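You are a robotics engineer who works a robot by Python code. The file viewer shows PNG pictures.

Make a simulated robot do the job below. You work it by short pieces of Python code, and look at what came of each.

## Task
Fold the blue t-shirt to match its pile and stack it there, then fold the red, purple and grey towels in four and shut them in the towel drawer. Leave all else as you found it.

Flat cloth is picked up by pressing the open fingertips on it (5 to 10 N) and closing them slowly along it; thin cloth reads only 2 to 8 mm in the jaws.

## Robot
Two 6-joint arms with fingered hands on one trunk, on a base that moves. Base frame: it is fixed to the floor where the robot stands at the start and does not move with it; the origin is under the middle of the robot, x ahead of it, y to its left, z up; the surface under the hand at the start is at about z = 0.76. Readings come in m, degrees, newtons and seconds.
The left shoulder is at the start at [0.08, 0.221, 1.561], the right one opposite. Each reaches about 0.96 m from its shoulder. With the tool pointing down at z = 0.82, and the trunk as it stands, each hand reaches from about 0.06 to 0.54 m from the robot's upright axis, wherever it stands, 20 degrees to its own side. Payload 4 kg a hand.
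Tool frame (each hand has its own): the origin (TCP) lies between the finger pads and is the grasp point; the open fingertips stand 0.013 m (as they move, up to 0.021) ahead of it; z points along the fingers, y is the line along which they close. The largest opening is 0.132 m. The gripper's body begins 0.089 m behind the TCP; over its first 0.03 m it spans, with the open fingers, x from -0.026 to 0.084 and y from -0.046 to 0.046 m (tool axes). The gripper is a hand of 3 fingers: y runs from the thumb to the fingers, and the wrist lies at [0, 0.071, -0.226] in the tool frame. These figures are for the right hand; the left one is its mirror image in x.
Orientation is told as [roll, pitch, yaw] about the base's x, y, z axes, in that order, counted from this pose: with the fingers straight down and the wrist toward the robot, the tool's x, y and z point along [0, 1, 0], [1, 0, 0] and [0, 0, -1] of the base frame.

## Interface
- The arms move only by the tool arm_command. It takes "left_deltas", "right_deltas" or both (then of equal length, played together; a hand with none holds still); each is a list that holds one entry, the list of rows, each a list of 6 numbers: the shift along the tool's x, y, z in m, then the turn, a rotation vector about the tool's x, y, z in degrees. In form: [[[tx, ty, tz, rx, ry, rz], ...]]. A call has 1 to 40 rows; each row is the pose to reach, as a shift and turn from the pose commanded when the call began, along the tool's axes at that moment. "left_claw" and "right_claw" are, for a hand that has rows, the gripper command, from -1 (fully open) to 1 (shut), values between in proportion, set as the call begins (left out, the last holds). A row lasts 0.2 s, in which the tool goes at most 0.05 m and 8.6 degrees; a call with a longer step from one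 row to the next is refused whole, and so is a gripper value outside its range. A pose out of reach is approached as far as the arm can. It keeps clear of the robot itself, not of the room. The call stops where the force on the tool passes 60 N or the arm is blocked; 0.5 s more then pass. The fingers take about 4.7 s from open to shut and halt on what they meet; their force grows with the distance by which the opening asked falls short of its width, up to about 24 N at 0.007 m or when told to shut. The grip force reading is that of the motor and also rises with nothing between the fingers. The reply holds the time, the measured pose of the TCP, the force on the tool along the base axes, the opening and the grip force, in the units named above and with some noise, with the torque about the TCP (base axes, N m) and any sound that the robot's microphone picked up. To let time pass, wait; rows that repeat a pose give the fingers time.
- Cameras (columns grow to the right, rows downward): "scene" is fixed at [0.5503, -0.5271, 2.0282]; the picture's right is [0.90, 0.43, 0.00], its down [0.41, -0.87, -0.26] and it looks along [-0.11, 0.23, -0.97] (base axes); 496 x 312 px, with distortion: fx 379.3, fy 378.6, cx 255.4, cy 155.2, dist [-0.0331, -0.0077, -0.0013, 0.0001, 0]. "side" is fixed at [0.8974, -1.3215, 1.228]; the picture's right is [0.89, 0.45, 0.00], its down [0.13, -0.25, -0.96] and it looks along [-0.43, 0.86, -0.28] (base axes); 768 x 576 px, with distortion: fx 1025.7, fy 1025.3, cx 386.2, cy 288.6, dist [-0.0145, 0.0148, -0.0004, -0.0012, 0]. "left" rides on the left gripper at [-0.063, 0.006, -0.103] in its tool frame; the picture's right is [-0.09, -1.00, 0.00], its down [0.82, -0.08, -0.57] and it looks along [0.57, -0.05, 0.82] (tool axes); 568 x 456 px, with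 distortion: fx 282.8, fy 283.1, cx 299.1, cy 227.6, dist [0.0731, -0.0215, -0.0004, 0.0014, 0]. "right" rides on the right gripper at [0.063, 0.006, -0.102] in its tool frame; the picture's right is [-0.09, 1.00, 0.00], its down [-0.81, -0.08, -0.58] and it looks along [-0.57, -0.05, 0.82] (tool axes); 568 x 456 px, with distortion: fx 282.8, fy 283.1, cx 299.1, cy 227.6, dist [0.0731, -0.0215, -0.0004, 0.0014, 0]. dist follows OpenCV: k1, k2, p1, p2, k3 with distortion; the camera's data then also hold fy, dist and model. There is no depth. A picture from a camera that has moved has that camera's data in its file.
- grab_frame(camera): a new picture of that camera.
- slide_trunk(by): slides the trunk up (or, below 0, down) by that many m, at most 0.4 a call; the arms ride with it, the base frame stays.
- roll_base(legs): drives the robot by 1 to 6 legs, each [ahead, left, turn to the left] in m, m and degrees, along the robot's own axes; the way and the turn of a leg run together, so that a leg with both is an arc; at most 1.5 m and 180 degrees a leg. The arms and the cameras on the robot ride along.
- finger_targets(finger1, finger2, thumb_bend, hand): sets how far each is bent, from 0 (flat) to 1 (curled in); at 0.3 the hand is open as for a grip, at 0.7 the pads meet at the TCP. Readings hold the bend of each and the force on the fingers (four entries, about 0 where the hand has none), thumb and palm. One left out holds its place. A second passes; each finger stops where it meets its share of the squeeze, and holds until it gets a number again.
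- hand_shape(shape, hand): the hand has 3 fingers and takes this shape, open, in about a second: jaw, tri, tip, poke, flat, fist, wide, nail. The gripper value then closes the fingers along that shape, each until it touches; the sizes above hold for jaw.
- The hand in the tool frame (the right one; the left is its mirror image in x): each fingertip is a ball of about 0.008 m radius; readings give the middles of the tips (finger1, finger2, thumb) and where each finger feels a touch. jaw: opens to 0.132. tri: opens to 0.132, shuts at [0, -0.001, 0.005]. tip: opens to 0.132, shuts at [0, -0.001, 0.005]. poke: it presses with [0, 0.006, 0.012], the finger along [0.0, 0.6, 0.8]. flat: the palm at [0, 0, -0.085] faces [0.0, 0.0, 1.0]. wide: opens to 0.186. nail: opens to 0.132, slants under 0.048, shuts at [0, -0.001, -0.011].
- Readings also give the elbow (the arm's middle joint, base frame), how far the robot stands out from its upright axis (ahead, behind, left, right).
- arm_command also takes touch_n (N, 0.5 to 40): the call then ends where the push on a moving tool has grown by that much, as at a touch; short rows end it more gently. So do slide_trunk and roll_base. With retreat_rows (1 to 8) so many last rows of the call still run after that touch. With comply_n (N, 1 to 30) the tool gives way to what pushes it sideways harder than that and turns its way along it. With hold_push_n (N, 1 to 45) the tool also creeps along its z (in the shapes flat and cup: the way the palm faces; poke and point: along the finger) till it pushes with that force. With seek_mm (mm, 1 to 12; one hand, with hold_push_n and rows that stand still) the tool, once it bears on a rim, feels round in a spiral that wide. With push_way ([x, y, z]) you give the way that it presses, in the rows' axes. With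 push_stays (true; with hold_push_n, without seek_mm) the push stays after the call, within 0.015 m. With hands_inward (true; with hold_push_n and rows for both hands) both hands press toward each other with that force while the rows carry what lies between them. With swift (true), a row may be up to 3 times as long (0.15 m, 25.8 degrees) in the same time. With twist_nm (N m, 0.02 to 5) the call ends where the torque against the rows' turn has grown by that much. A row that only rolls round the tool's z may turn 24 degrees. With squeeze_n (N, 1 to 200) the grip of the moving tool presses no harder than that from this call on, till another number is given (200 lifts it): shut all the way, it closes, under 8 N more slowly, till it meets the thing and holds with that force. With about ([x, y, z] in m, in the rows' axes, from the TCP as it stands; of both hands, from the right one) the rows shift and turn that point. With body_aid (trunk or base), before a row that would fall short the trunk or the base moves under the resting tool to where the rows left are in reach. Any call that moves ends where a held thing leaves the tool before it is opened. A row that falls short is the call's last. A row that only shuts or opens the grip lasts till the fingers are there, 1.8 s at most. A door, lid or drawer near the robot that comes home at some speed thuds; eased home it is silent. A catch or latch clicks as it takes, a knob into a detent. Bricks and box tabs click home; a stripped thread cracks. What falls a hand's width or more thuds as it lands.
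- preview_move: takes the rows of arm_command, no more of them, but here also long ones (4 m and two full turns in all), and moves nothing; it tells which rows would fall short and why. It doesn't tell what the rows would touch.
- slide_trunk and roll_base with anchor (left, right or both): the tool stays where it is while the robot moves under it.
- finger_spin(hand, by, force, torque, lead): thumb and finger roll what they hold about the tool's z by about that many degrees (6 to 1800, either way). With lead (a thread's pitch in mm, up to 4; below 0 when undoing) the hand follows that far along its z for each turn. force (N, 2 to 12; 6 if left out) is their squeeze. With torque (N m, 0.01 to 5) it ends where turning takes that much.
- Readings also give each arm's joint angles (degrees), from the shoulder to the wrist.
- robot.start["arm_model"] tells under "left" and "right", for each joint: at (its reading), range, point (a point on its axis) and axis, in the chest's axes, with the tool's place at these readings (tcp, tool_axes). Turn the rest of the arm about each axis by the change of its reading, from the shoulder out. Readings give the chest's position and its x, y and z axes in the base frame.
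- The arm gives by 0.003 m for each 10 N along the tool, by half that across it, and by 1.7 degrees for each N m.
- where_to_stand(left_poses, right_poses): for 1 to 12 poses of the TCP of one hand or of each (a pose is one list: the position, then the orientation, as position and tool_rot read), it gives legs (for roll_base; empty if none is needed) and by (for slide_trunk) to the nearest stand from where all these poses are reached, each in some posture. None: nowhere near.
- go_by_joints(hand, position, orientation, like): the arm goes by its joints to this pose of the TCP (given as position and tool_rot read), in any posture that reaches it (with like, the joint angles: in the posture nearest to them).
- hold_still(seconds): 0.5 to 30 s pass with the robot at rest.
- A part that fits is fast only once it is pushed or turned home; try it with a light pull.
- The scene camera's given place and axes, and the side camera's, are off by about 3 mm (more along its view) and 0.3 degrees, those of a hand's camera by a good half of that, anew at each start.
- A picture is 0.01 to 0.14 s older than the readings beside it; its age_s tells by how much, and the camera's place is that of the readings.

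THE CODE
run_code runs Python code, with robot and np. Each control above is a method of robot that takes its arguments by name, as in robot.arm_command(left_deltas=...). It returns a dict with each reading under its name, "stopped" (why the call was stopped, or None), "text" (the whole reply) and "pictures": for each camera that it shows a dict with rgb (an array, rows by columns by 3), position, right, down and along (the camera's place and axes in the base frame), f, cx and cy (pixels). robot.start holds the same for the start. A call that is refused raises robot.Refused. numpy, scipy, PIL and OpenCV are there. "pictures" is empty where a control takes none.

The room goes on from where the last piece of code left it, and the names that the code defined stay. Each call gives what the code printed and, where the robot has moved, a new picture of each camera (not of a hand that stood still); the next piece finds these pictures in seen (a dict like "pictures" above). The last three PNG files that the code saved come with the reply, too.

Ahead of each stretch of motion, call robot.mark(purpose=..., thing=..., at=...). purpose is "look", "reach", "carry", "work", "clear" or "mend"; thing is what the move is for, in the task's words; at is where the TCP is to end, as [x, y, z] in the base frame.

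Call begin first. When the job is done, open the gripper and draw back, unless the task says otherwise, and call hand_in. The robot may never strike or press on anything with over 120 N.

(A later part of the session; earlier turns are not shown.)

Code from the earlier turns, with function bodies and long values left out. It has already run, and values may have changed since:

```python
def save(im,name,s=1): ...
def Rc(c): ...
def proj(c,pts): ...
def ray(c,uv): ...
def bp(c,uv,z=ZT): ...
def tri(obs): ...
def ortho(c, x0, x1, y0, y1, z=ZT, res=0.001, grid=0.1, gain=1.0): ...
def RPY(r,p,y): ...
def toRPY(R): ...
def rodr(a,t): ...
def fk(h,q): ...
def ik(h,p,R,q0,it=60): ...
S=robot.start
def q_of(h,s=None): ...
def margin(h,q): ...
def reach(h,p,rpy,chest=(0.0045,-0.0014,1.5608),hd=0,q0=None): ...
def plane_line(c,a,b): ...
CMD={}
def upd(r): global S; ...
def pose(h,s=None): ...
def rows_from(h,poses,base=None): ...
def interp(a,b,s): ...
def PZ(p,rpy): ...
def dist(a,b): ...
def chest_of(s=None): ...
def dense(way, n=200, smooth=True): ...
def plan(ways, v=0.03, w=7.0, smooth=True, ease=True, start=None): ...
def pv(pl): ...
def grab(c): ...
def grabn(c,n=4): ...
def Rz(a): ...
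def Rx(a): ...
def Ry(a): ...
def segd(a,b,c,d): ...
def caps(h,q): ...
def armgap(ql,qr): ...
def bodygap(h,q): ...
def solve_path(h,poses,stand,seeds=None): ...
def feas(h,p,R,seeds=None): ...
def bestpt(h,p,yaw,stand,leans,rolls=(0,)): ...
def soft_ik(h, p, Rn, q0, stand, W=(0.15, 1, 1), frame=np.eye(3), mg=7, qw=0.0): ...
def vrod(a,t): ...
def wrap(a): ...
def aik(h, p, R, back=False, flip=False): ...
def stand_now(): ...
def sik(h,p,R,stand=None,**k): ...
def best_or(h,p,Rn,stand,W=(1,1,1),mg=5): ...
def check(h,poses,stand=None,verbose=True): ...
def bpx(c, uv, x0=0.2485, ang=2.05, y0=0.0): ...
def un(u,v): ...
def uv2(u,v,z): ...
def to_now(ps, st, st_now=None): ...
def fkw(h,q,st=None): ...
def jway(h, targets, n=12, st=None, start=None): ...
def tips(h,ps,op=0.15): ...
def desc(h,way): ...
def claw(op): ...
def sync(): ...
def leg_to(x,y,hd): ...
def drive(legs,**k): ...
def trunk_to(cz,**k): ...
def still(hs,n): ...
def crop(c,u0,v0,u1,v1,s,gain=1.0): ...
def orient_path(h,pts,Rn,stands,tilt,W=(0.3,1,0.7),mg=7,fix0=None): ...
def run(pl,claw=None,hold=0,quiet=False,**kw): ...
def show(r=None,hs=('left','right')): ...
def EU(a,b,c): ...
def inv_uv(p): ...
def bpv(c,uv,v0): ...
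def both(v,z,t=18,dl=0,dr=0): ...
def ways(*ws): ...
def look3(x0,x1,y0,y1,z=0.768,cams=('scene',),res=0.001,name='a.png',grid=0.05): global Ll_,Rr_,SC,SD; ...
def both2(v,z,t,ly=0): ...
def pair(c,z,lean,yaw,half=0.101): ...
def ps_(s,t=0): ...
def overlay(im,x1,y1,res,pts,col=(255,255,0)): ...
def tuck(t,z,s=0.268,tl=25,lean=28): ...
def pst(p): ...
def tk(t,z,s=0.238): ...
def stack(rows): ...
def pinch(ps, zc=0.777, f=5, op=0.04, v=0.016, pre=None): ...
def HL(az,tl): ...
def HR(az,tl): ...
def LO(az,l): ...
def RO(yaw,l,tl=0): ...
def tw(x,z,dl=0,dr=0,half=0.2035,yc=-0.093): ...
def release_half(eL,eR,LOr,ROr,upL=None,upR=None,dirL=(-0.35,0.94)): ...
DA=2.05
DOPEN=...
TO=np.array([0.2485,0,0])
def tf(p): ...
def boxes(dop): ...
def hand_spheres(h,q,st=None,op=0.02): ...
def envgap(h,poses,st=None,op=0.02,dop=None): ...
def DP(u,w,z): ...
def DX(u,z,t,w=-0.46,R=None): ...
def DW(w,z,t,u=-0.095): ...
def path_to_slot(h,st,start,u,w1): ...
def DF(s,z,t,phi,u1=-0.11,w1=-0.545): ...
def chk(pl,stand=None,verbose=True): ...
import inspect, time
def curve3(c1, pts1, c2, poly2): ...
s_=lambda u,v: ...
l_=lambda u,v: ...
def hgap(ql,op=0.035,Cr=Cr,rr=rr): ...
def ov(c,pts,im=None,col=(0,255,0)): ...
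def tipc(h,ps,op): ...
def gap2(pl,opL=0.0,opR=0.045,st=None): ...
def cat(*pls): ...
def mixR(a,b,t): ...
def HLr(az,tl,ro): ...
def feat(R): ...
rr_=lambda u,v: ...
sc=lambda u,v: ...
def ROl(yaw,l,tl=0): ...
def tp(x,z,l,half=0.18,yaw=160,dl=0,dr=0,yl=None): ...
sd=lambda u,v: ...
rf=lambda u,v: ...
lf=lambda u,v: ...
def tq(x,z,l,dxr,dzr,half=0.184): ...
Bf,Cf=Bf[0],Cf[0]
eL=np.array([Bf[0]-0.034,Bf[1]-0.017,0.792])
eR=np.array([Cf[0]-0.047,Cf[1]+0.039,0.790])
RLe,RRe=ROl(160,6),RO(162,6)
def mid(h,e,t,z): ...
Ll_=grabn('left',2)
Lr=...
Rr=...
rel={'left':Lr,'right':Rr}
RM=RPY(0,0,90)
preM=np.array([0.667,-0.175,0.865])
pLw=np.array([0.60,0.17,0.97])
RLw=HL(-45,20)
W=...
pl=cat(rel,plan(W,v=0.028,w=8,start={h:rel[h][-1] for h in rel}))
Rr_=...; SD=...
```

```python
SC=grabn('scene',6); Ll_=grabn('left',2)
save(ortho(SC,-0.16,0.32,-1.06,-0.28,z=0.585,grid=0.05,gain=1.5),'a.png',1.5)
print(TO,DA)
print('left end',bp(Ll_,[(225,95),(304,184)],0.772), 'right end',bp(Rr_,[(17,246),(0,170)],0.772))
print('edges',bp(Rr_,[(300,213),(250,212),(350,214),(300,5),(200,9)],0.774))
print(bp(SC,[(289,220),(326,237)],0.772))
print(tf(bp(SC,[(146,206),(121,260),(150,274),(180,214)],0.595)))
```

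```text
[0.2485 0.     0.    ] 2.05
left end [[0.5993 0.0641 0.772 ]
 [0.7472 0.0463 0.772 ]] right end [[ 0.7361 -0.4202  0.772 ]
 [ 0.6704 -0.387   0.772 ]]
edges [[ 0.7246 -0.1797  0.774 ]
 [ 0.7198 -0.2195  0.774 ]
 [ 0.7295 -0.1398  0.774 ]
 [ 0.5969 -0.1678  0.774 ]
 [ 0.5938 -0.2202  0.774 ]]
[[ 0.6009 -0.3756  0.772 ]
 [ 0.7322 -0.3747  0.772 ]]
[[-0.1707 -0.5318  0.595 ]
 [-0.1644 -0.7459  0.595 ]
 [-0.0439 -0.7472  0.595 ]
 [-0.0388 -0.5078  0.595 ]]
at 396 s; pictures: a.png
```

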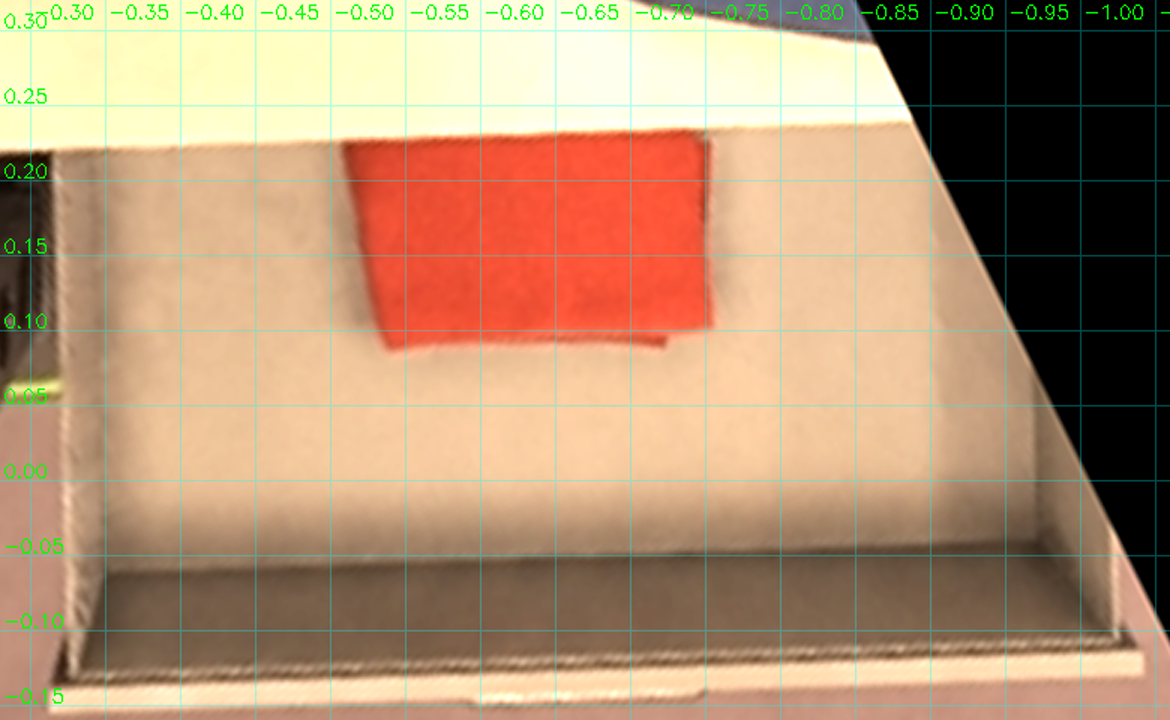

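```python
keys=[(0.228,0.805,23),(0.195,0.783,23),(0.125,0.732,22),(0.065,0.674,20),(0.015,0.623,18),(-0.003,0.604,16)]
def dfway(phi,u1,w1,tt=0): return [DF(s,z,t+tt,phi,u1,w1) for s,z,t in keys]
def mastgap(b,dop=DOPEN):
    A=Rz(b[2]); P=np.array([[x,y,0] for x in np.linspace(-0.2,-0.038,4) for y in np.linspace(-0.095,0.095,4)])@A.T+[b[0],b[1],0]
    P=tf(P)[:,:2]; out=[]
    for lo,hi in (([-dop-0.045,-1.0],[0.1,-0.32]),([0,-1.055],[0.8,0.545])):
        out.append(np.linalg.norm(np.maximum(0,np.maximum(np.array(lo)-P,P-np.array(hi))),axis=1).min())
    return min(out)
def search(way,above,czs=(1.33,1.40,1.47),N=12):
    P=np.array([p for p,R in above+way]); RR=np.array([R for p,R in above+way]); out=[]
    for bx in np.arange(-0.35,0.2,0.08):
        for by in np.arange(-0.5,0.0,0.08):
            for hd in (0,-20,-40,-60):
                if mastgap((bx,by,hd))<0.05: continue
                for cz in czs:
                    q,m=sik('right',P,RR,(bx,by,hd,cz))
                    if m.min()>8 and np.abs(np.diff(q,axis=0)).max()<60:
                        bg=min(bodygap('right',x) for x in q[[0,-1]])
                        if bg>0.03: out.append((np.hypot(bx-0.167,by+0.141)+abs(hd)*0.004,round(bx,2),round(by,2),hd,cz,round(m.min()),round(bg,3),q[0].round(0),q[-1].round(0)))
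    out.sort(key=lambda a:a[0])
    for o in out[:N]: print(o[1:])
t0=time.time()
way=dfway(180,-0.253,-0.612); print(way[0][0],way[-1][0],toRPY(way[-1][1]))
search(way[1::2],[(way[0][0]+[0,0,0.16],way[0][1])]); print(time.time()-t0)
```

```text
[ 0.0094 -0.3928  0.805 ] [ 0.0177 -0.6237  0.604 ] [  0.    16.   -87.95]
(np.float64(-0.19), np.float64(-0.34), 0, 1.47, 10, np.float64(0.073), array([ -6., -40., 134.,  63., -88.,  95.]), array([ 55.,   4.,  32.,  27., -88.,  19.]))
(np.float64(-0.19), np.float64(-0.42), 0, 1.47, 15, np.float64(0.119), array([-36., -35., 132.,  56., -64., 113.]), array([ 40.,  -6.,  44.,  38., -84.,  28.]))
(np.float64(-0.27), np.float64(-0.34), 0, 1.4, 9, np.float64(0.072), array([ -4., -24., 138.,  64., -99., 112.]), array([ 42.,  -1.,  57.,  37., -99.,  37.]))
(np.float64(-0.19), np.float64(-0.34), -20, 1.4, 9, np.float64(0.116), array([-27., -24., 138.,  63., -96., 113.]), array([ 20.,  -3.,  59.,  38., -98.,  38.]))
(np.float64(-0.19), np.float64(-0.5), 0, 1.4, 10, np.float64(0.045), array([-53., -23., 137.,  39., -63., 140.]), array([ 14., -23.,  75.,  54., -81.,  51.]))
(np.float64(-0.19), np.float64(-0.5), 0, 1.47, 20, np.float64(0.093), array([-53., -26., 127.,  44., -54., 130.]), array([ 14., -12.,  49.,  57., -72.,  38.]))
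(np.float64(-0.27), np.float64(-0.42), 0, 1.4, 12, np.float64(0.106), array([-24., -21., 135.,  56., -83., 122.]), array([ 28.,  -9.,  64.,  46., -92.,  46.]))
(np.float64(-0.35), np.float64(-0.34), 0, 1.4, 14, np.float64(0.104), array([  -3.,  -11.,  128.,   65., -101.,  114.]), array([ 33.,  10.,  42.,  43., -92.,  41.]))
(np.float64(-0.27), np.float64(-0.34), -20, 1.33, 8, np.float64(0.124), array([ -25.,   -5.,  135.,   67., -105.,  128.]), array([  12.,    0.,   69.,   45., -104.,   54.]))
(np.float64(-0.27), np.float64(-0.34), -20, 1.4, 16, np.float64(0.116), array([-25., -11., 127.,  64., -99., 115.]), array([ 12.,   9.,  44.,  44., -92.,  42.]))
(np.float64(-0.27), np.float64(-0.5), 0, 1.33, 9, np.float64(0.065), array([-40.,  -8., 138.,  45., -83., 142.]), array([  9., -19.,  87.,  55., -87.,  66.]))
(np.float64(-0.27), np.float64(-0.5), 0, 1.4, 17, np.float64(0.093), array([-40., -14., 130.,  48., -73., 132.]), array([  9., -12.,  68.,  56., -79.,  55.]))
0.11378169059753418
at 396 s; pictures: none, as the robot has not moved
```

```python
RM=RPY(0,0,-91); gM=np.array([0.663,-0.148,0.779])
print('pinch',sik('right',gM,RM))
def RHang(t,yaw=-90,f=0): return Rz(yaw+90)@Ry(-f)@Rx(t)@RPY(0,0,-90)
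print(toRPY(RHang(20)),toRPY(way[0][1]))
for p in ([0.62,-0.16,1.01],[0.52,-0.16,1.01],[0.45,-0.14,1.01],[0.40,-0.15,1.01]):
    print(p,[(t,f,int(sik('right',p,RHang(t,-90,f))[1][0])) for t in (10,23,30) for f in (0,10)],sik('right',p,RHang(23))[0].round(0))
for b in ((-0.2,-0.36),(-0.2,-0.40),(-0.22,-0.44)):
    for cz in (1.44,1.47,1.50):
        s_=(b[0],b[1],0,cz); ww=[(way[0][0]+[0,0,0.16],way[0][1])]+way
        q,m=sik('right',np.array([p for p,R in ww]),np.array([R for p,R in ww]),s_); print(b,cz,m.round(0),round(min(bodygap('right',x) for x in q),3),round(mastgap((b[0],b[1],0)),3))
print(envgap('right',way,(-0.2,-0.40,0,1.47),op=0.005))
```

```text
pinch (array([[-18.1929,  17.4257,  45.6512,  46.0041, -57.5729,  85.7854]]), array([23.5326]))
[  0.  20. -90.] [ -0.    23.   -87.95]
[0.62, -0.16, 1.01] [(10, 0, 24), (10, 10, 32), (23, 0, 26), (23, 10, 31), (30, 0, 25), (30, 10, 29)] [[ -6.  -1. 102.  62. -89. 103.]]
[0.52, -0.16, 1.01] [(10, 0, 27), (10, 10, 23), (23, 0, 28), (23, 10, 27), (30, 0, 27), (30, 10, 31)] [[ -9. -16. 116.  62. -86. 103.]]
[0.45, -0.14, 1.01] [(10, 0, 20), (10, 10, 18), (23, 0, 23), (23, 10, 21), (30, 0, 26), (30, 10, 24)] [[-17. -26. 123.  60. -78. 105.]]
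[0.4, -0.15, 1.01] [(10, 0, 15), (10, 10, 13), (23, 0, 19), (23, 10, 17), (30, 0, 22), (30, 10, 20)] [[-19. -35. 128.  61. -74. 102.]]
(-0.2, -0.36) 1.44 [ 9. 32. 32. 15. 12. 16. 20.] 0.007 0.091
(-0.2, -0.36) 1.47 [14. 34. 33. 18. 16. 22. 13.] 0.018 0.091
(-0.2, -0.36) 1.5 [ 19.  36.  35.  21.  21.  -2. -14.] 0.033 0.091
(-0.2, -0.4) 1.44 [10. 34. 34. 26. 19. 20. 23.] 0.03 0.092
(-0.2, -0.4) 1.47 [15. 36. 36. 29. 23. 25. 19.] 0.038 0.092
(-0.2, -0.4) 1.5 [ 20.  38.  38.  31.  27.   9. -12.] 0.047 0.092
(-0.22, -0.44) 1.44 [14. 39. 38. 38. 29. 27. 29.] 0.051 0.112
(-0.22, -0.44) 1.47 [18. 41. 40. 40. 32. 29. 20.] 0.065 0.112
(-0.22, -0.44) 1.5 [ 23.  43.  42.  42.  35.  10. -11.] 0.079 0.112
{'top': (0.165, 4), 'front': (0.018, 5), 'wallL': (0.083, 1), 'wallR': (0.179, 5), 'floor': (0.013, 5), 'pile': (0.192, 5)}
at 396 s; pictures: none, as the robot has not moved
```

```python
pre=(gM+[0,0,0.04],RM)
jw=jway('right',[(np.array([0.655,-0.16,0.86]),Ry(-22)@RPY(0,0,0)),pre],n=12); desc('right',jw[::2])
pl=plan({'right':jw+[(gM+[0,0,0.004],RM)]},v=0.025,w=8.2); print(len(pl['right']),chk(pl),envgap('right',pl['right'][:-4],op=0.05))
```

```text
[ 0.671 -0.16   0.862] [-6. -7. 77.] tipz 0.84
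   [ 0.673 -0.149  0.862] [ -9. -19.  50.] tipz 0.826
   [ 0.665 -0.155  0.861] [ -4. -24.  20.] tipz 0.819
   [ 0.651 -0.163  0.858] [  1. -20.  -9.] tipz 0.82
   [ 0.647 -0.162  0.846] [  5. -14. -40.] tipz 0.814
   [ 0.655 -0.155  0.827] [  4.  -5. -73.] tipz 0.807
right margin 15.5 (row 0/26) jump 7.3 body 0.16 worst q [-31.  19.  59. -32. -99. -55.] end [-18.  17.  47.  46. -58.  87.]
  arm gap 0.171 body 0.162 first step 3
26 True {'top': (0.051, 21), 'front': (0.551, 11), 'wallL': (0.159, 21), 'wallR': (0.731, 21), 'floor': (0.271, 21), 'pile': (0.401, 21)}
at 396 s; pictures: none, as the robot has not moved
```

```python
robot.mark(purpose='reach',thing='purple towel',at=gM.tolist())
r=run(pl,quiet=True)
if not r['stopped']:
    r=run(still(['right'],4),hold_push_n=7,quiet=True)
    if r['right_force'][2]<4: r=run(still(['right'],3),hold_push_n=7,quiet=True)
    show(r,['right'])
    r=run(still(['right'],10),claw={'right':1},hold_push_n=7)
SD=grabn('side',2); Rr_=grabn('right',2)
save(stack([[crop(SD,480,260,768,490,3,1.3),crop(Rr_,0,0,568,456,1.4,1.7)]]),'b.png')
```

```text
t 403.2 stopped  base [0.1673, -0.141, 0.3] cz 1.538
  right [0.6632, -0.1482, 0.7802] [0.1, 0.0, -91.1] F [-0.3, -1.7, 5.6] T [0.0, -0.02, 0.04] open 0.0499 gf 0.1 q [-18, 16, 48, 46, -58, 87]
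t 407.4 stopped  base [0.1673, -0.141, 0.3] cz 1.5379
  right [0.6632, -0.1479, 0.78] [0.1, 0.0, -91.1] F [-1.3, -0.6, 6.6] T [0.07, 0.0, 0.01] open 0.0066 gf 24.0 q [-18, 17, 47, 46, -58, 87]
at 407 s; pictures: scene, right, side, b.png
```

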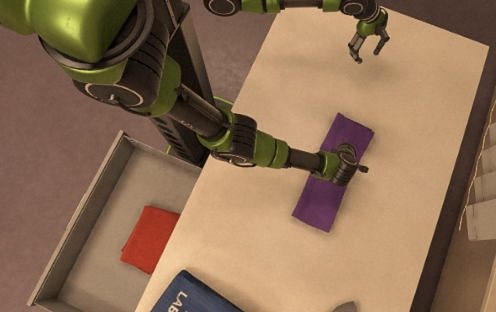

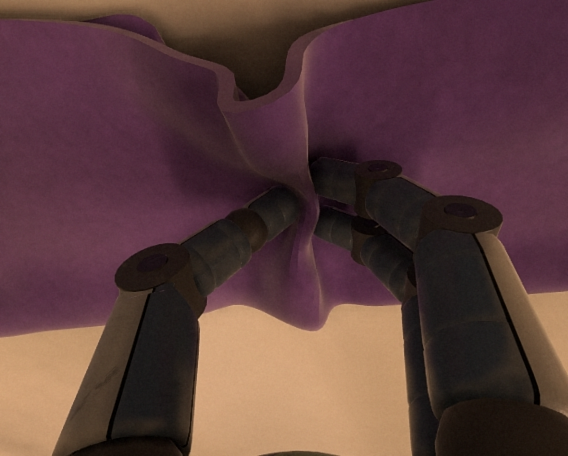

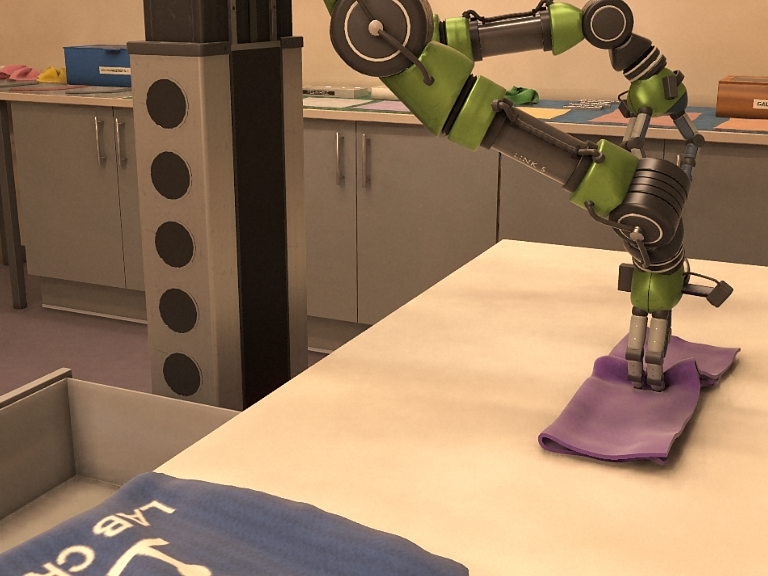

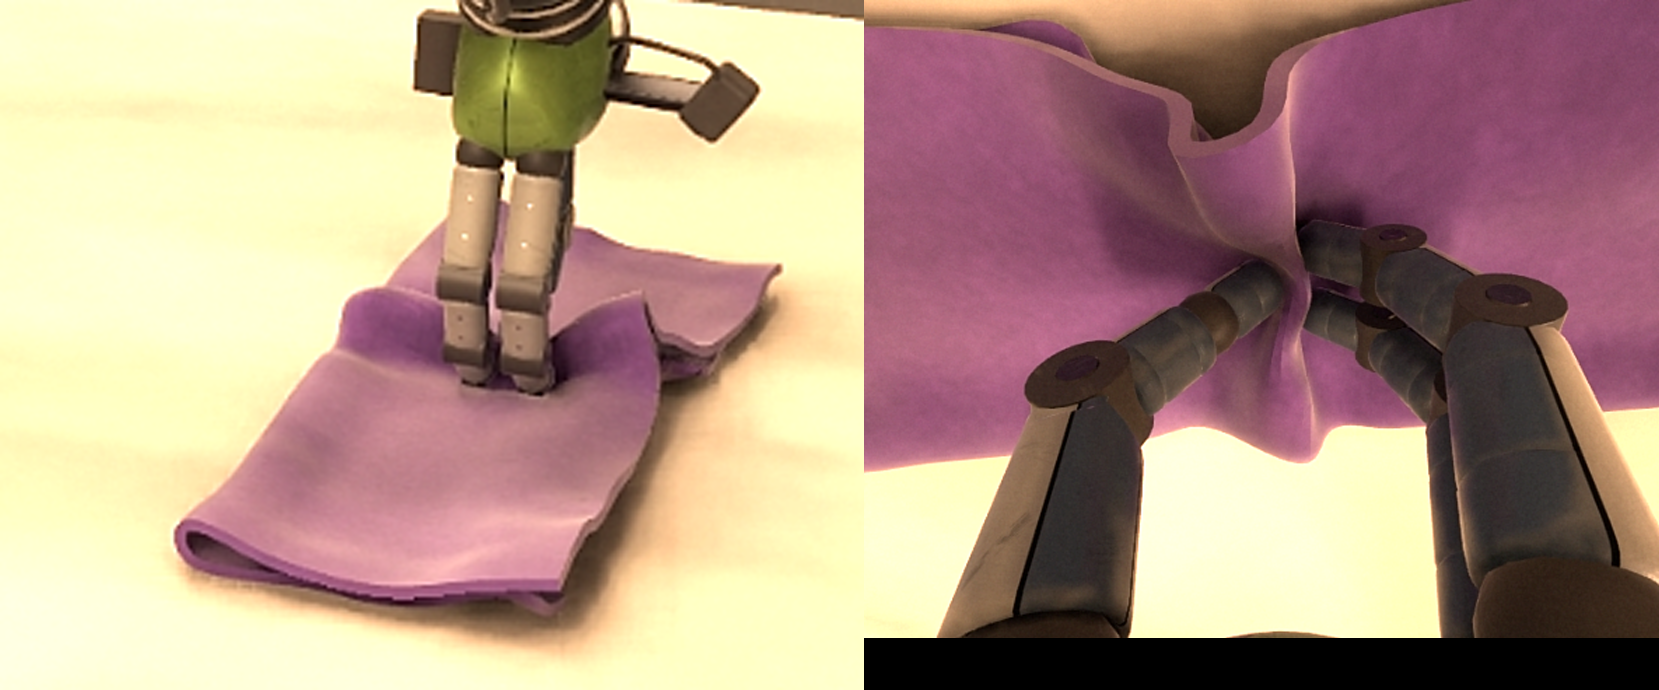

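```python
p0=CMD['right'][0]
pl=plan({'right':[(np.array([p0[0],p0[1],0.89]),RHang(3,-91))]},v=0.016)
if chk(pl):
    robot.mark(purpose='work',thing='purple towel',at=[0.655,-0.15,1.01])
    run(pl)
    SD=grabn('side',2); Rr_=grabn('right',2)
    save(stack([[crop(SD,500,230,768,470,3,1.3),crop(Rr_,0,0,568,456,1.4,1.7)]]),'b.png')
```

```text
right margin 25.8 (row 0/9) jump 5.3 body 0.17 worst q [-18.  17.  48.  46. -59.  87.] end [-17.   9.  77.  42. -75. 101.]
  arm gap 0.249 body 0.173 first step 1
t 409.7 stopped  base [0.1673, -0.141, 0.3] cz 1.5379
  right [0.6624, -0.1484, 0.8896] [0.0, 3.0, -91.1] F [0.0, -0.8, -0.4] T [0.1, -0.01, 0.0] open 0.0066 gf 24.8 q [-17, 8, 78, 42, -75, 101]
at 410 s; pictures: scene, right, side, b.png
```

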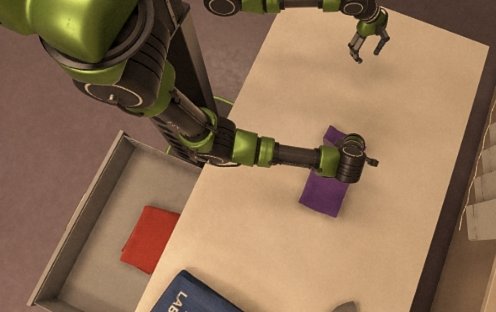

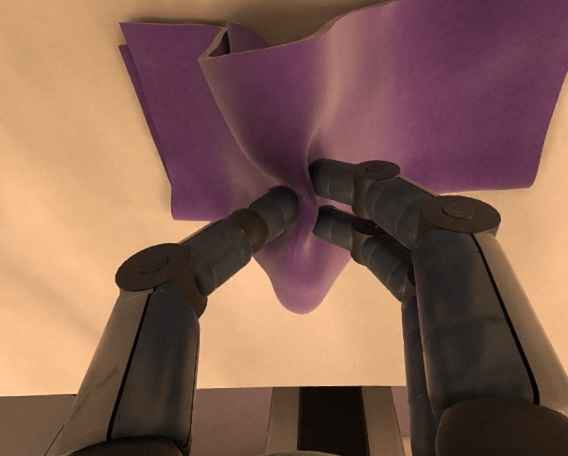

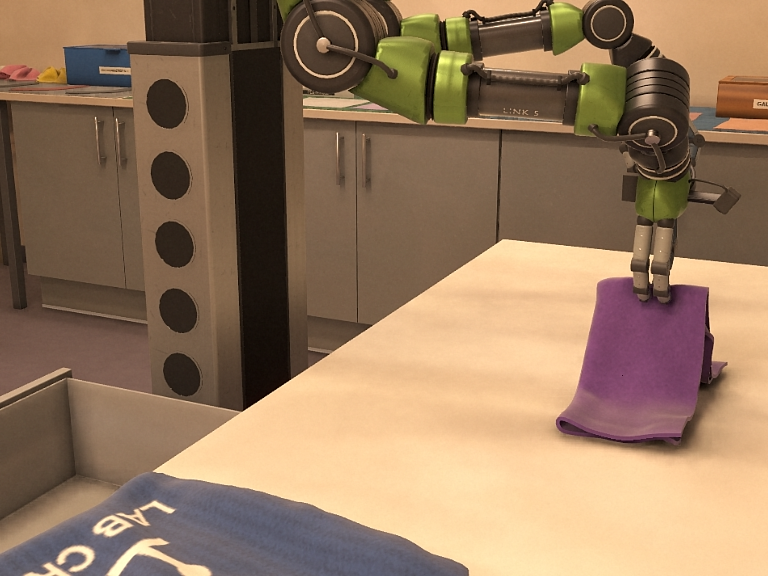

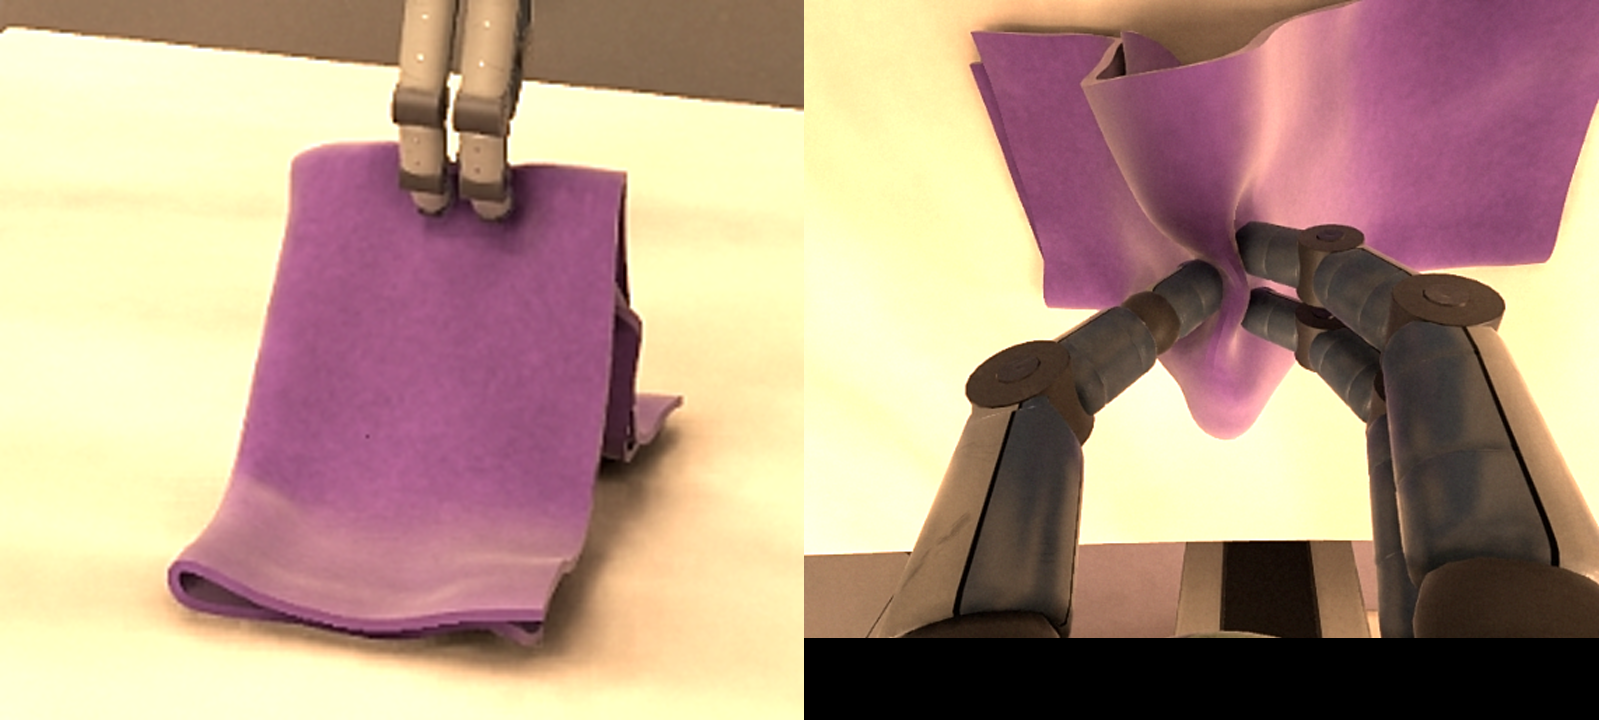

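```python
pl=plan({'right':[(np.array([0.66,-0.149,0.96]),RHang(8,-90)),(np.array([0.645,-0.15,1.015]),RHang(12,-90))]},v=0.016)
if chk(pl):
    run(pl,hold=1)
    SD=grabn('side',1); Rr_=grabn('right',1); Ll_=grabn('left',1)
    save(stack([[crop(SD,560,150,768,430,3,1.3),crop(Rr_,0,0,568,456,1.4,1.7)]]),'b.png')
```

```text
right margin 25.6 (row 9/10) jump 2.8 body 0.16 worst q [-13.   5. 100.  50. -89. 110.] end [-13.   5. 100.  50. -89. 110.]
  arm gap 0.242 body 0.160 first step 1
t 412.3 stopped  base [0.1673, -0.141, 0.3] cz 1.5379
  right [0.6446, -0.1515, 1.0146] [0.0, 12.1, -90.2] F [0.0, -0.5, -0.5] T [0.05, -0.01, 0.01] open 0.0066 gf 24.4 q [-13, 4, 101, 50, -89, 110]
at 413 s; pictures: scene, right, side, b.png
```

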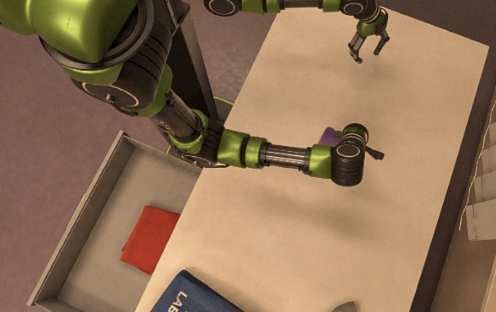

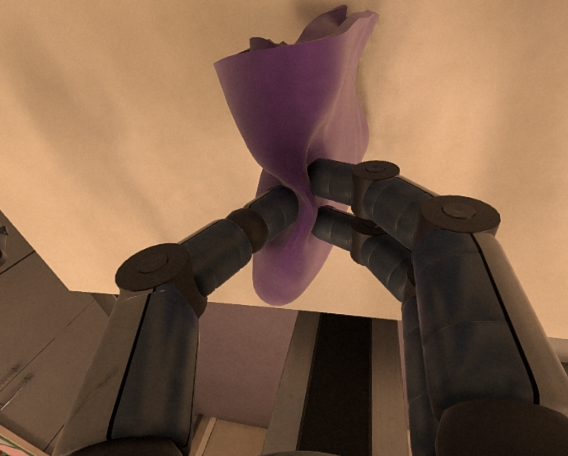

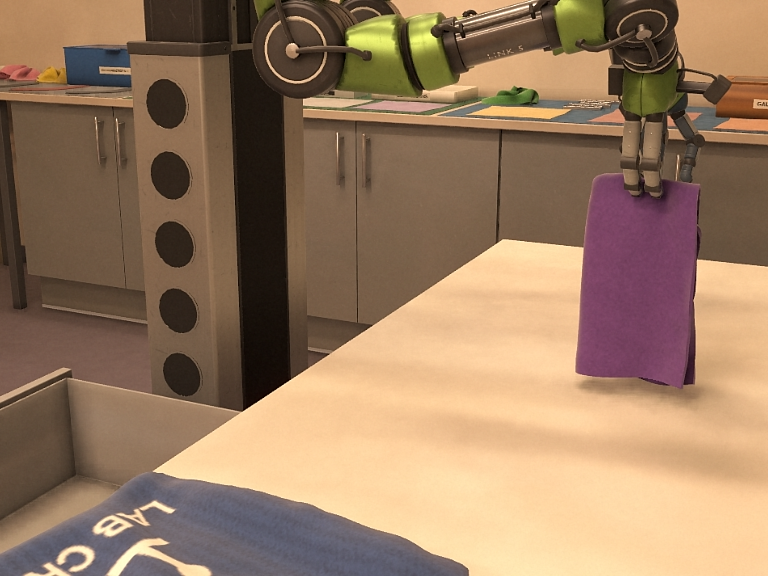

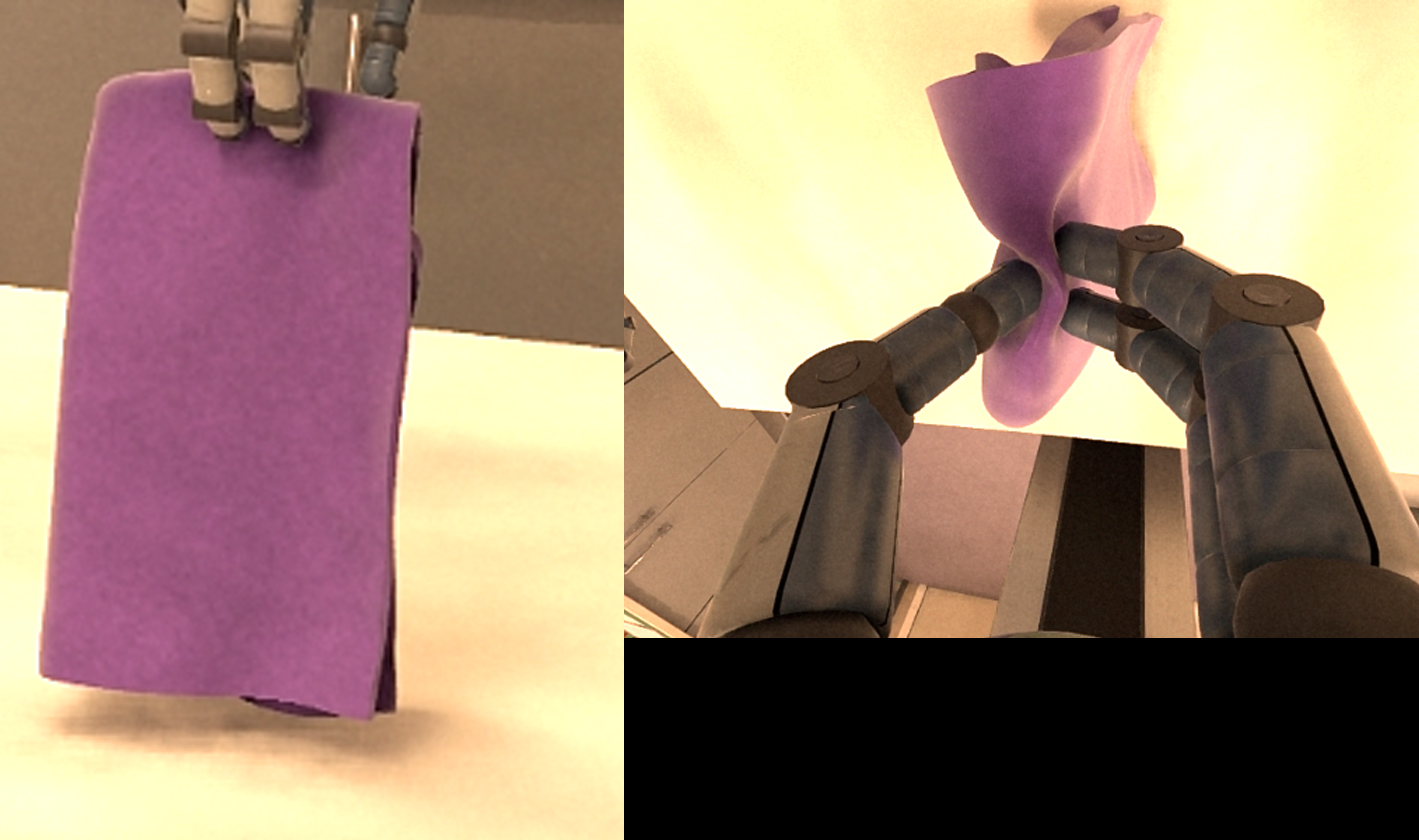

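```python
print(bp(Rr_,[(205,418),(260,428),(190,440),(150,300),(30,440)],0.0).round(2))
SC=grabn('scene',3)
save(np.hstack([ortho(SC,-1.2,0.4,-1.2,0.6,z=0.0,res=0.003,grid=0.2,gain=1.8),ortho(Rr_,-1.2,0.4,-1.2,0.6,z=0.0,res=0.003,grid=0.2,gain=2.2)]),'a.png')
print(S.get('robot stands out') or {k:S[k] for k in S if 'out' in k})
pH=np.array([0.167+0.235,-0.141+0.035,1.015]); RH_=RHang(22,-88)
pl=plan({'right':[(pH,RH_)]},v=0.025); print(chk(pl))
```

```text
[[-2.75  1.47  0.  ]
 [-2.71  0.81  0.  ]
 [-3.56  1.92  0.  ]
 [-0.8   1.31  0.  ]
 [-5.54  6.09  0.  ]]
{"right joints allow a turn about the tool's z of": [60.0, -40.0], 'stands out': [0.57, 0.29, 0.4, 0.31]}
right margin 20.3 (row 11/12) jump 3.4 body 0.11 worst q [-32. -30. 127.  56. -67. 112.] end [-32. -30. 127.  56. -67. 112.]
  arm gap 0.175 body 0.108 first step 1
True
at 416 s; pictures: a.png
```

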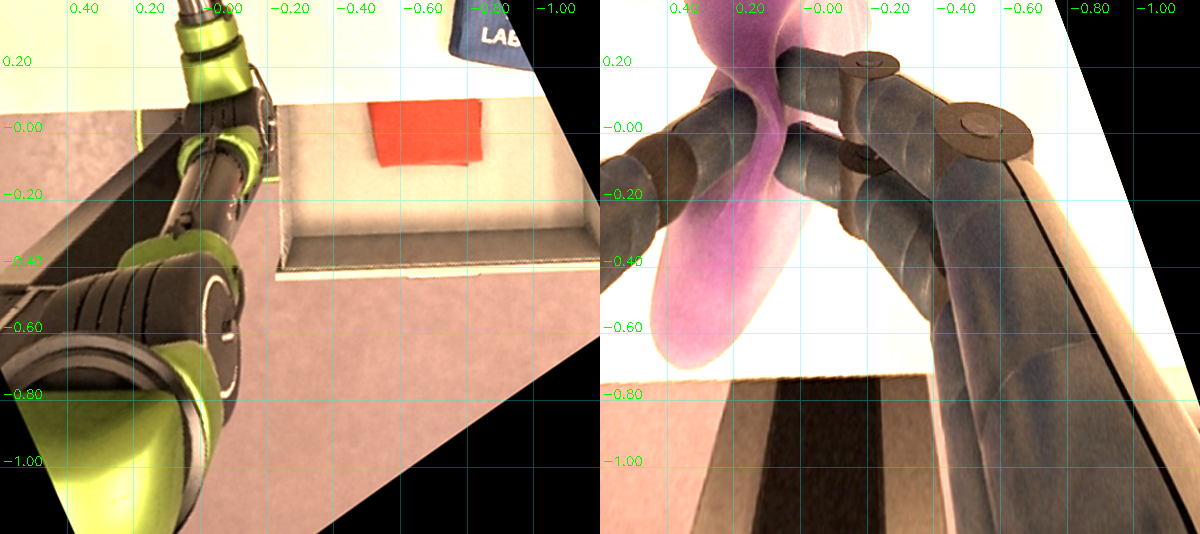

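```python
robot.mark(purpose='carry',thing='purple towel',at=way[-1][0].tolist())
run(pl,quiet=True)
r=drive([[-0.29,-0.04,0],[-0.098,-0.249,0]]); show()
SC=grabn('scene',2); SD=grabn('side',1); Rr_=grabn('right',1)
```

```text
t 422.8 stopped  base [-0.2165, -0.4317, 0.7] cz 1.5379
  left [0.2166, -0.117, 0.969] [20.2, -0.4, -135.0] F [0.8, -0.5, 0.4] T [0.07, 0.11, -0.02] open 0.0449 gf 0.0 q [20, -18, 116, -2, -55, -148]
  right [0.019, -0.3949, 1.015] [-0.1, 22.1, -87.8] F [-0.1, -0.2, -0.2] T [-0.04, -0.04, 0.0] open 0.0066 gf 24.0 q [-32, -30, 127, 56, -67, 112]
at 423 s; pictures: scene, right, left, side
```

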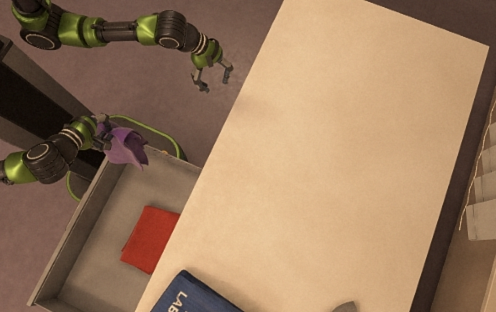

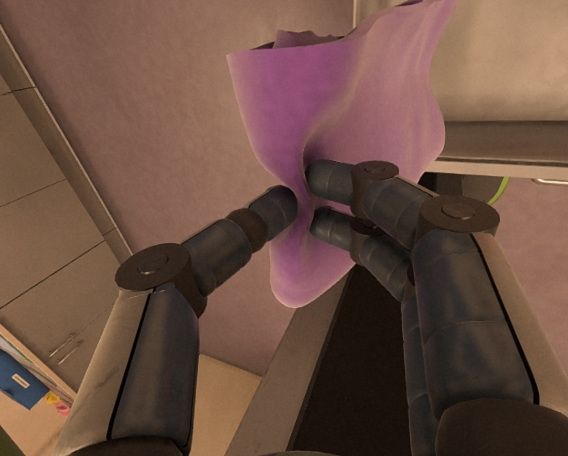

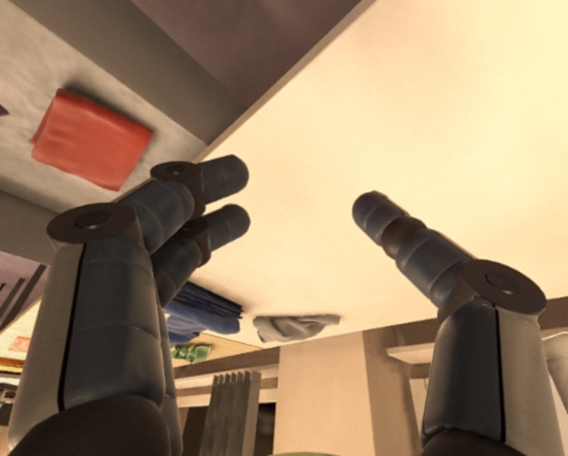

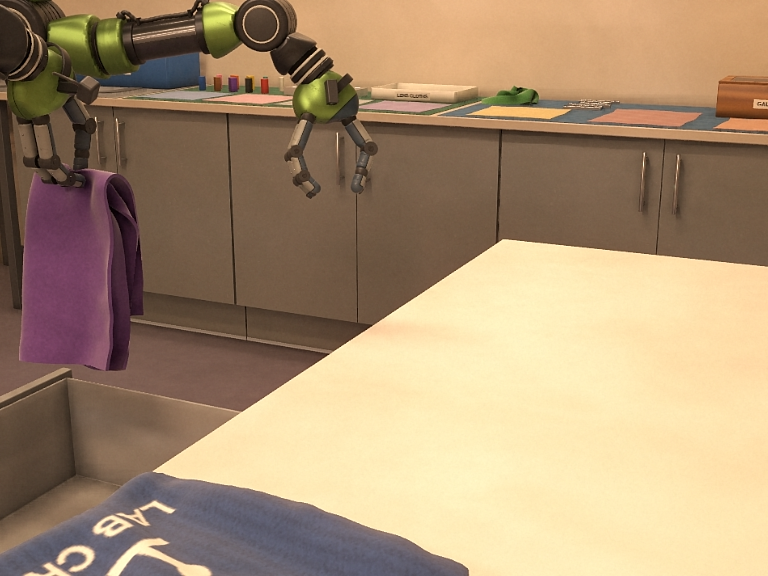

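```python
SC=grabn('scene',4); SD=grabn('side',3); Rr_=grabn('right',2); Ll_=grabn('left',2)
save(stack([[crop(SD,0,140,190,400,4,1.5),crop(SC,85,100,175,190,8,1.8)]]),'a.png'); save(crop(Rr_,200,0,568,320,2.5,1.8),'b.png')
```

```text
at 427 s; pictures: a.png, b.png
```

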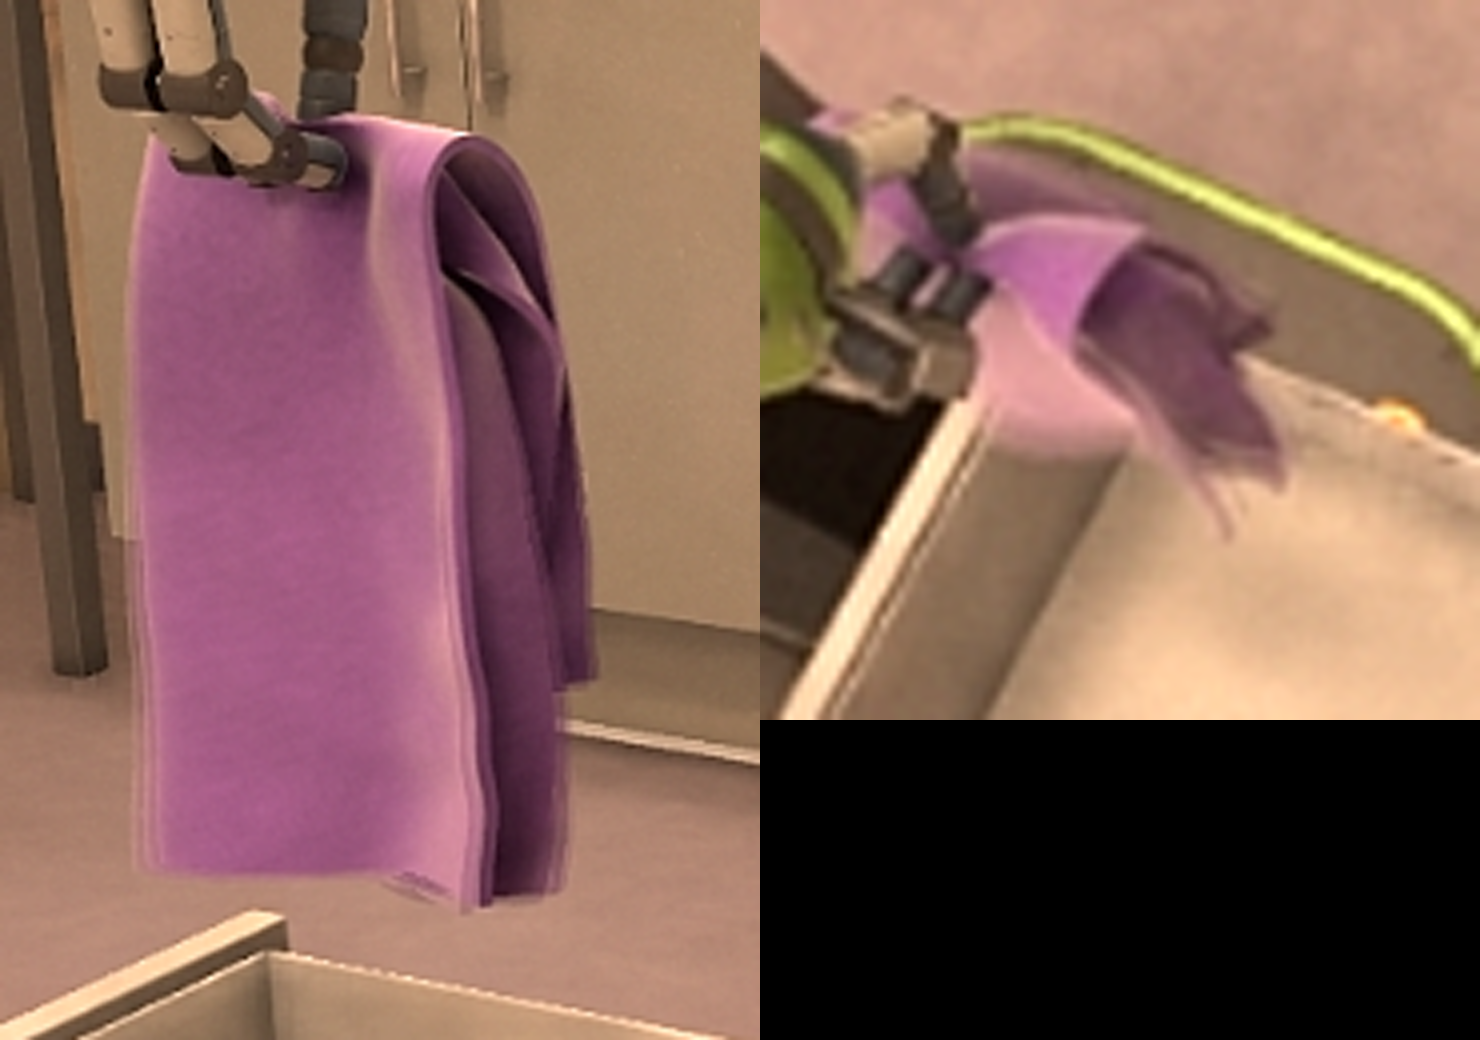

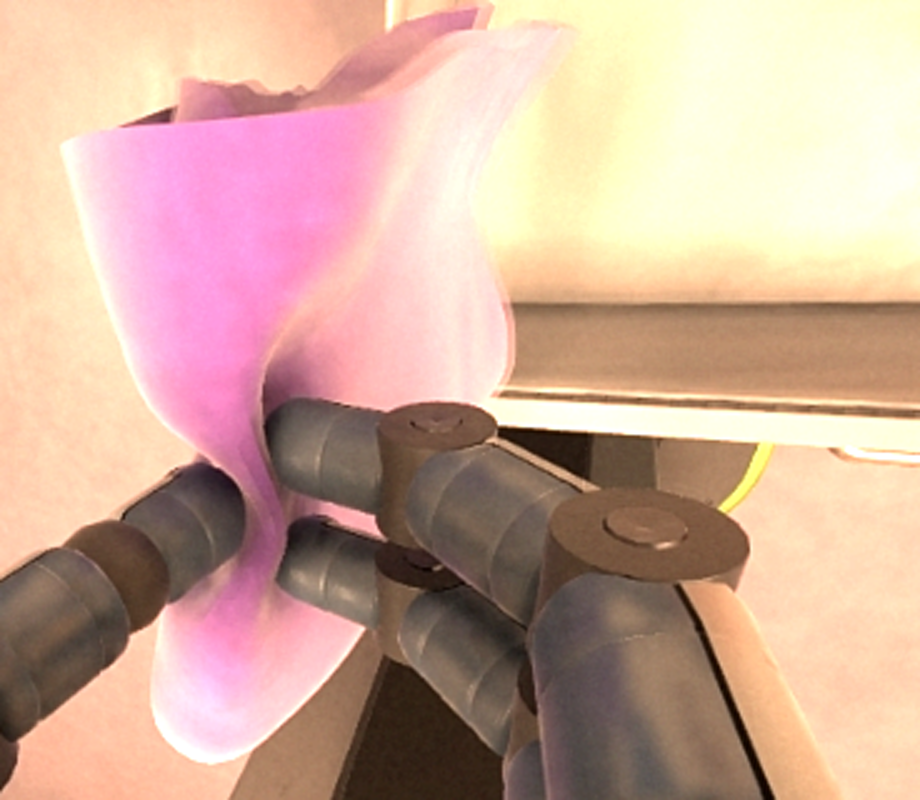

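```python
for a,b in (((116,367.5),(143.5,167.5)),((141,363),(150.5,161)),((148,310),(149,140)),((38,357),(114,154))):
    x,e=tri([(SD,a),(SC,b)]); print(x.round(3),tf(x).round(3),np.round(e,4))
print('TCP',tf(pose('right')[0]).round(3))
print('front wall foot',tf(bp(Rr_,[(200+600/2.5,302/2.5),(200+900/2.5,303/2.5)],0.575)).round(3))
print('red',tf(bp(Ll_,[(60,88),(31,141),(31,157),(119,190),(153,131)],0.59)).round(3))
```

```text
[ 0.086 -0.427  0.789] [-0.178 -0.421  0.789] [0.0012 0.0012]
[ 0.096 -0.396  0.786] [-0.166 -0.39   0.786] [0.0002 0.0002]
[ 0.072 -0.343  0.836] [-0.189 -0.336  0.836] [0.003 0.003]
[-0.034 -0.43   0.783] [-0.298 -0.42   0.783] [0.004 0.004]
TCP [-0.243 -0.386  1.015]
front wall foot [[-0.333 -0.45   0.575]
 [-0.334 -0.601  0.575]]
red [[-0.181 -0.542  0.59 ]
 [-0.187 -0.717  0.59 ]
 [-0.178 -0.769  0.59 ]
 [-0.02  -0.735  0.59 ]
 [-0.045 -0.505  0.59 ]]
at 427 s; pictures: none, as the robot has not moved
```

```python
u1,w1=-0.261,-0.634
keysP=[(0.222,0.895,21),(0.243,0.83,22),(0.208,0.798,23),(0.133,0.742,22),(0.068,0.678,20),(0.015,0.623,18),(-0.003,0.604,16)]
wayP=[DF(s,z,t,180,u1,w1) for s,z,t in keysP]
s_=stand_now(); s_=(s_[0],s_[1],s_[2],1.47); dz=np.array([0,0,1.47-S['chest position'][2]])
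pl=plan({'right':wayP},v=0.02,start={'right':(CMD['right'][0]+dz,CMD['right'][1])})
ok=chk(pl,stand=s_); print(ok,len(pl['right']),envgap('right',pl['right'],s_,op=0.006))
if ok:
    trunk_to(1.47)
    pl=plan({'right':wayP},v=0.02)
    k=len(pl['right'])
    r=run(pl)
    SC=grabn('scene',3); SD=grabn('side',2); Rr_=grabn('right',2); Ll_=grabn('left',2)
    save(stack([[crop(SC,40,120,210,290,5,1.7),crop(Ll_,0,40,240,300,3,1.2)]]),'a.png')
```

```text
right margin 18.8 (row 24/25) jump 6.5 body 0.03 worst q [ 42.  -3.  41.  37. -85.  27.] end [ 42.  -3.  41.  37. -85.  27.]
  arm gap 0.184 body 0.035 first step 0
True 25 {'top': (0.173, 22), 'front': (0.013, 24), 'wallL': (0.1, 8), 'wallR': (0.157, 24), 'floor': (0.013, 24), 'pile': (0.2, 24)}
t 437.7 stopped  base [-0.2184, -0.4352, 0.7] cz 1.4697
  right [0.0113, -0.6454, 0.6039] [-0.1, 16.0, -87.7] F [0.6, 0.5, 2.0] T [-0.02, 0.08, 0.03] open 0.0066 gf 24.1 q [40, -4, 42, 38, -85, 28]
at 438 s; pictures: scene, right, left, side, a.png
```

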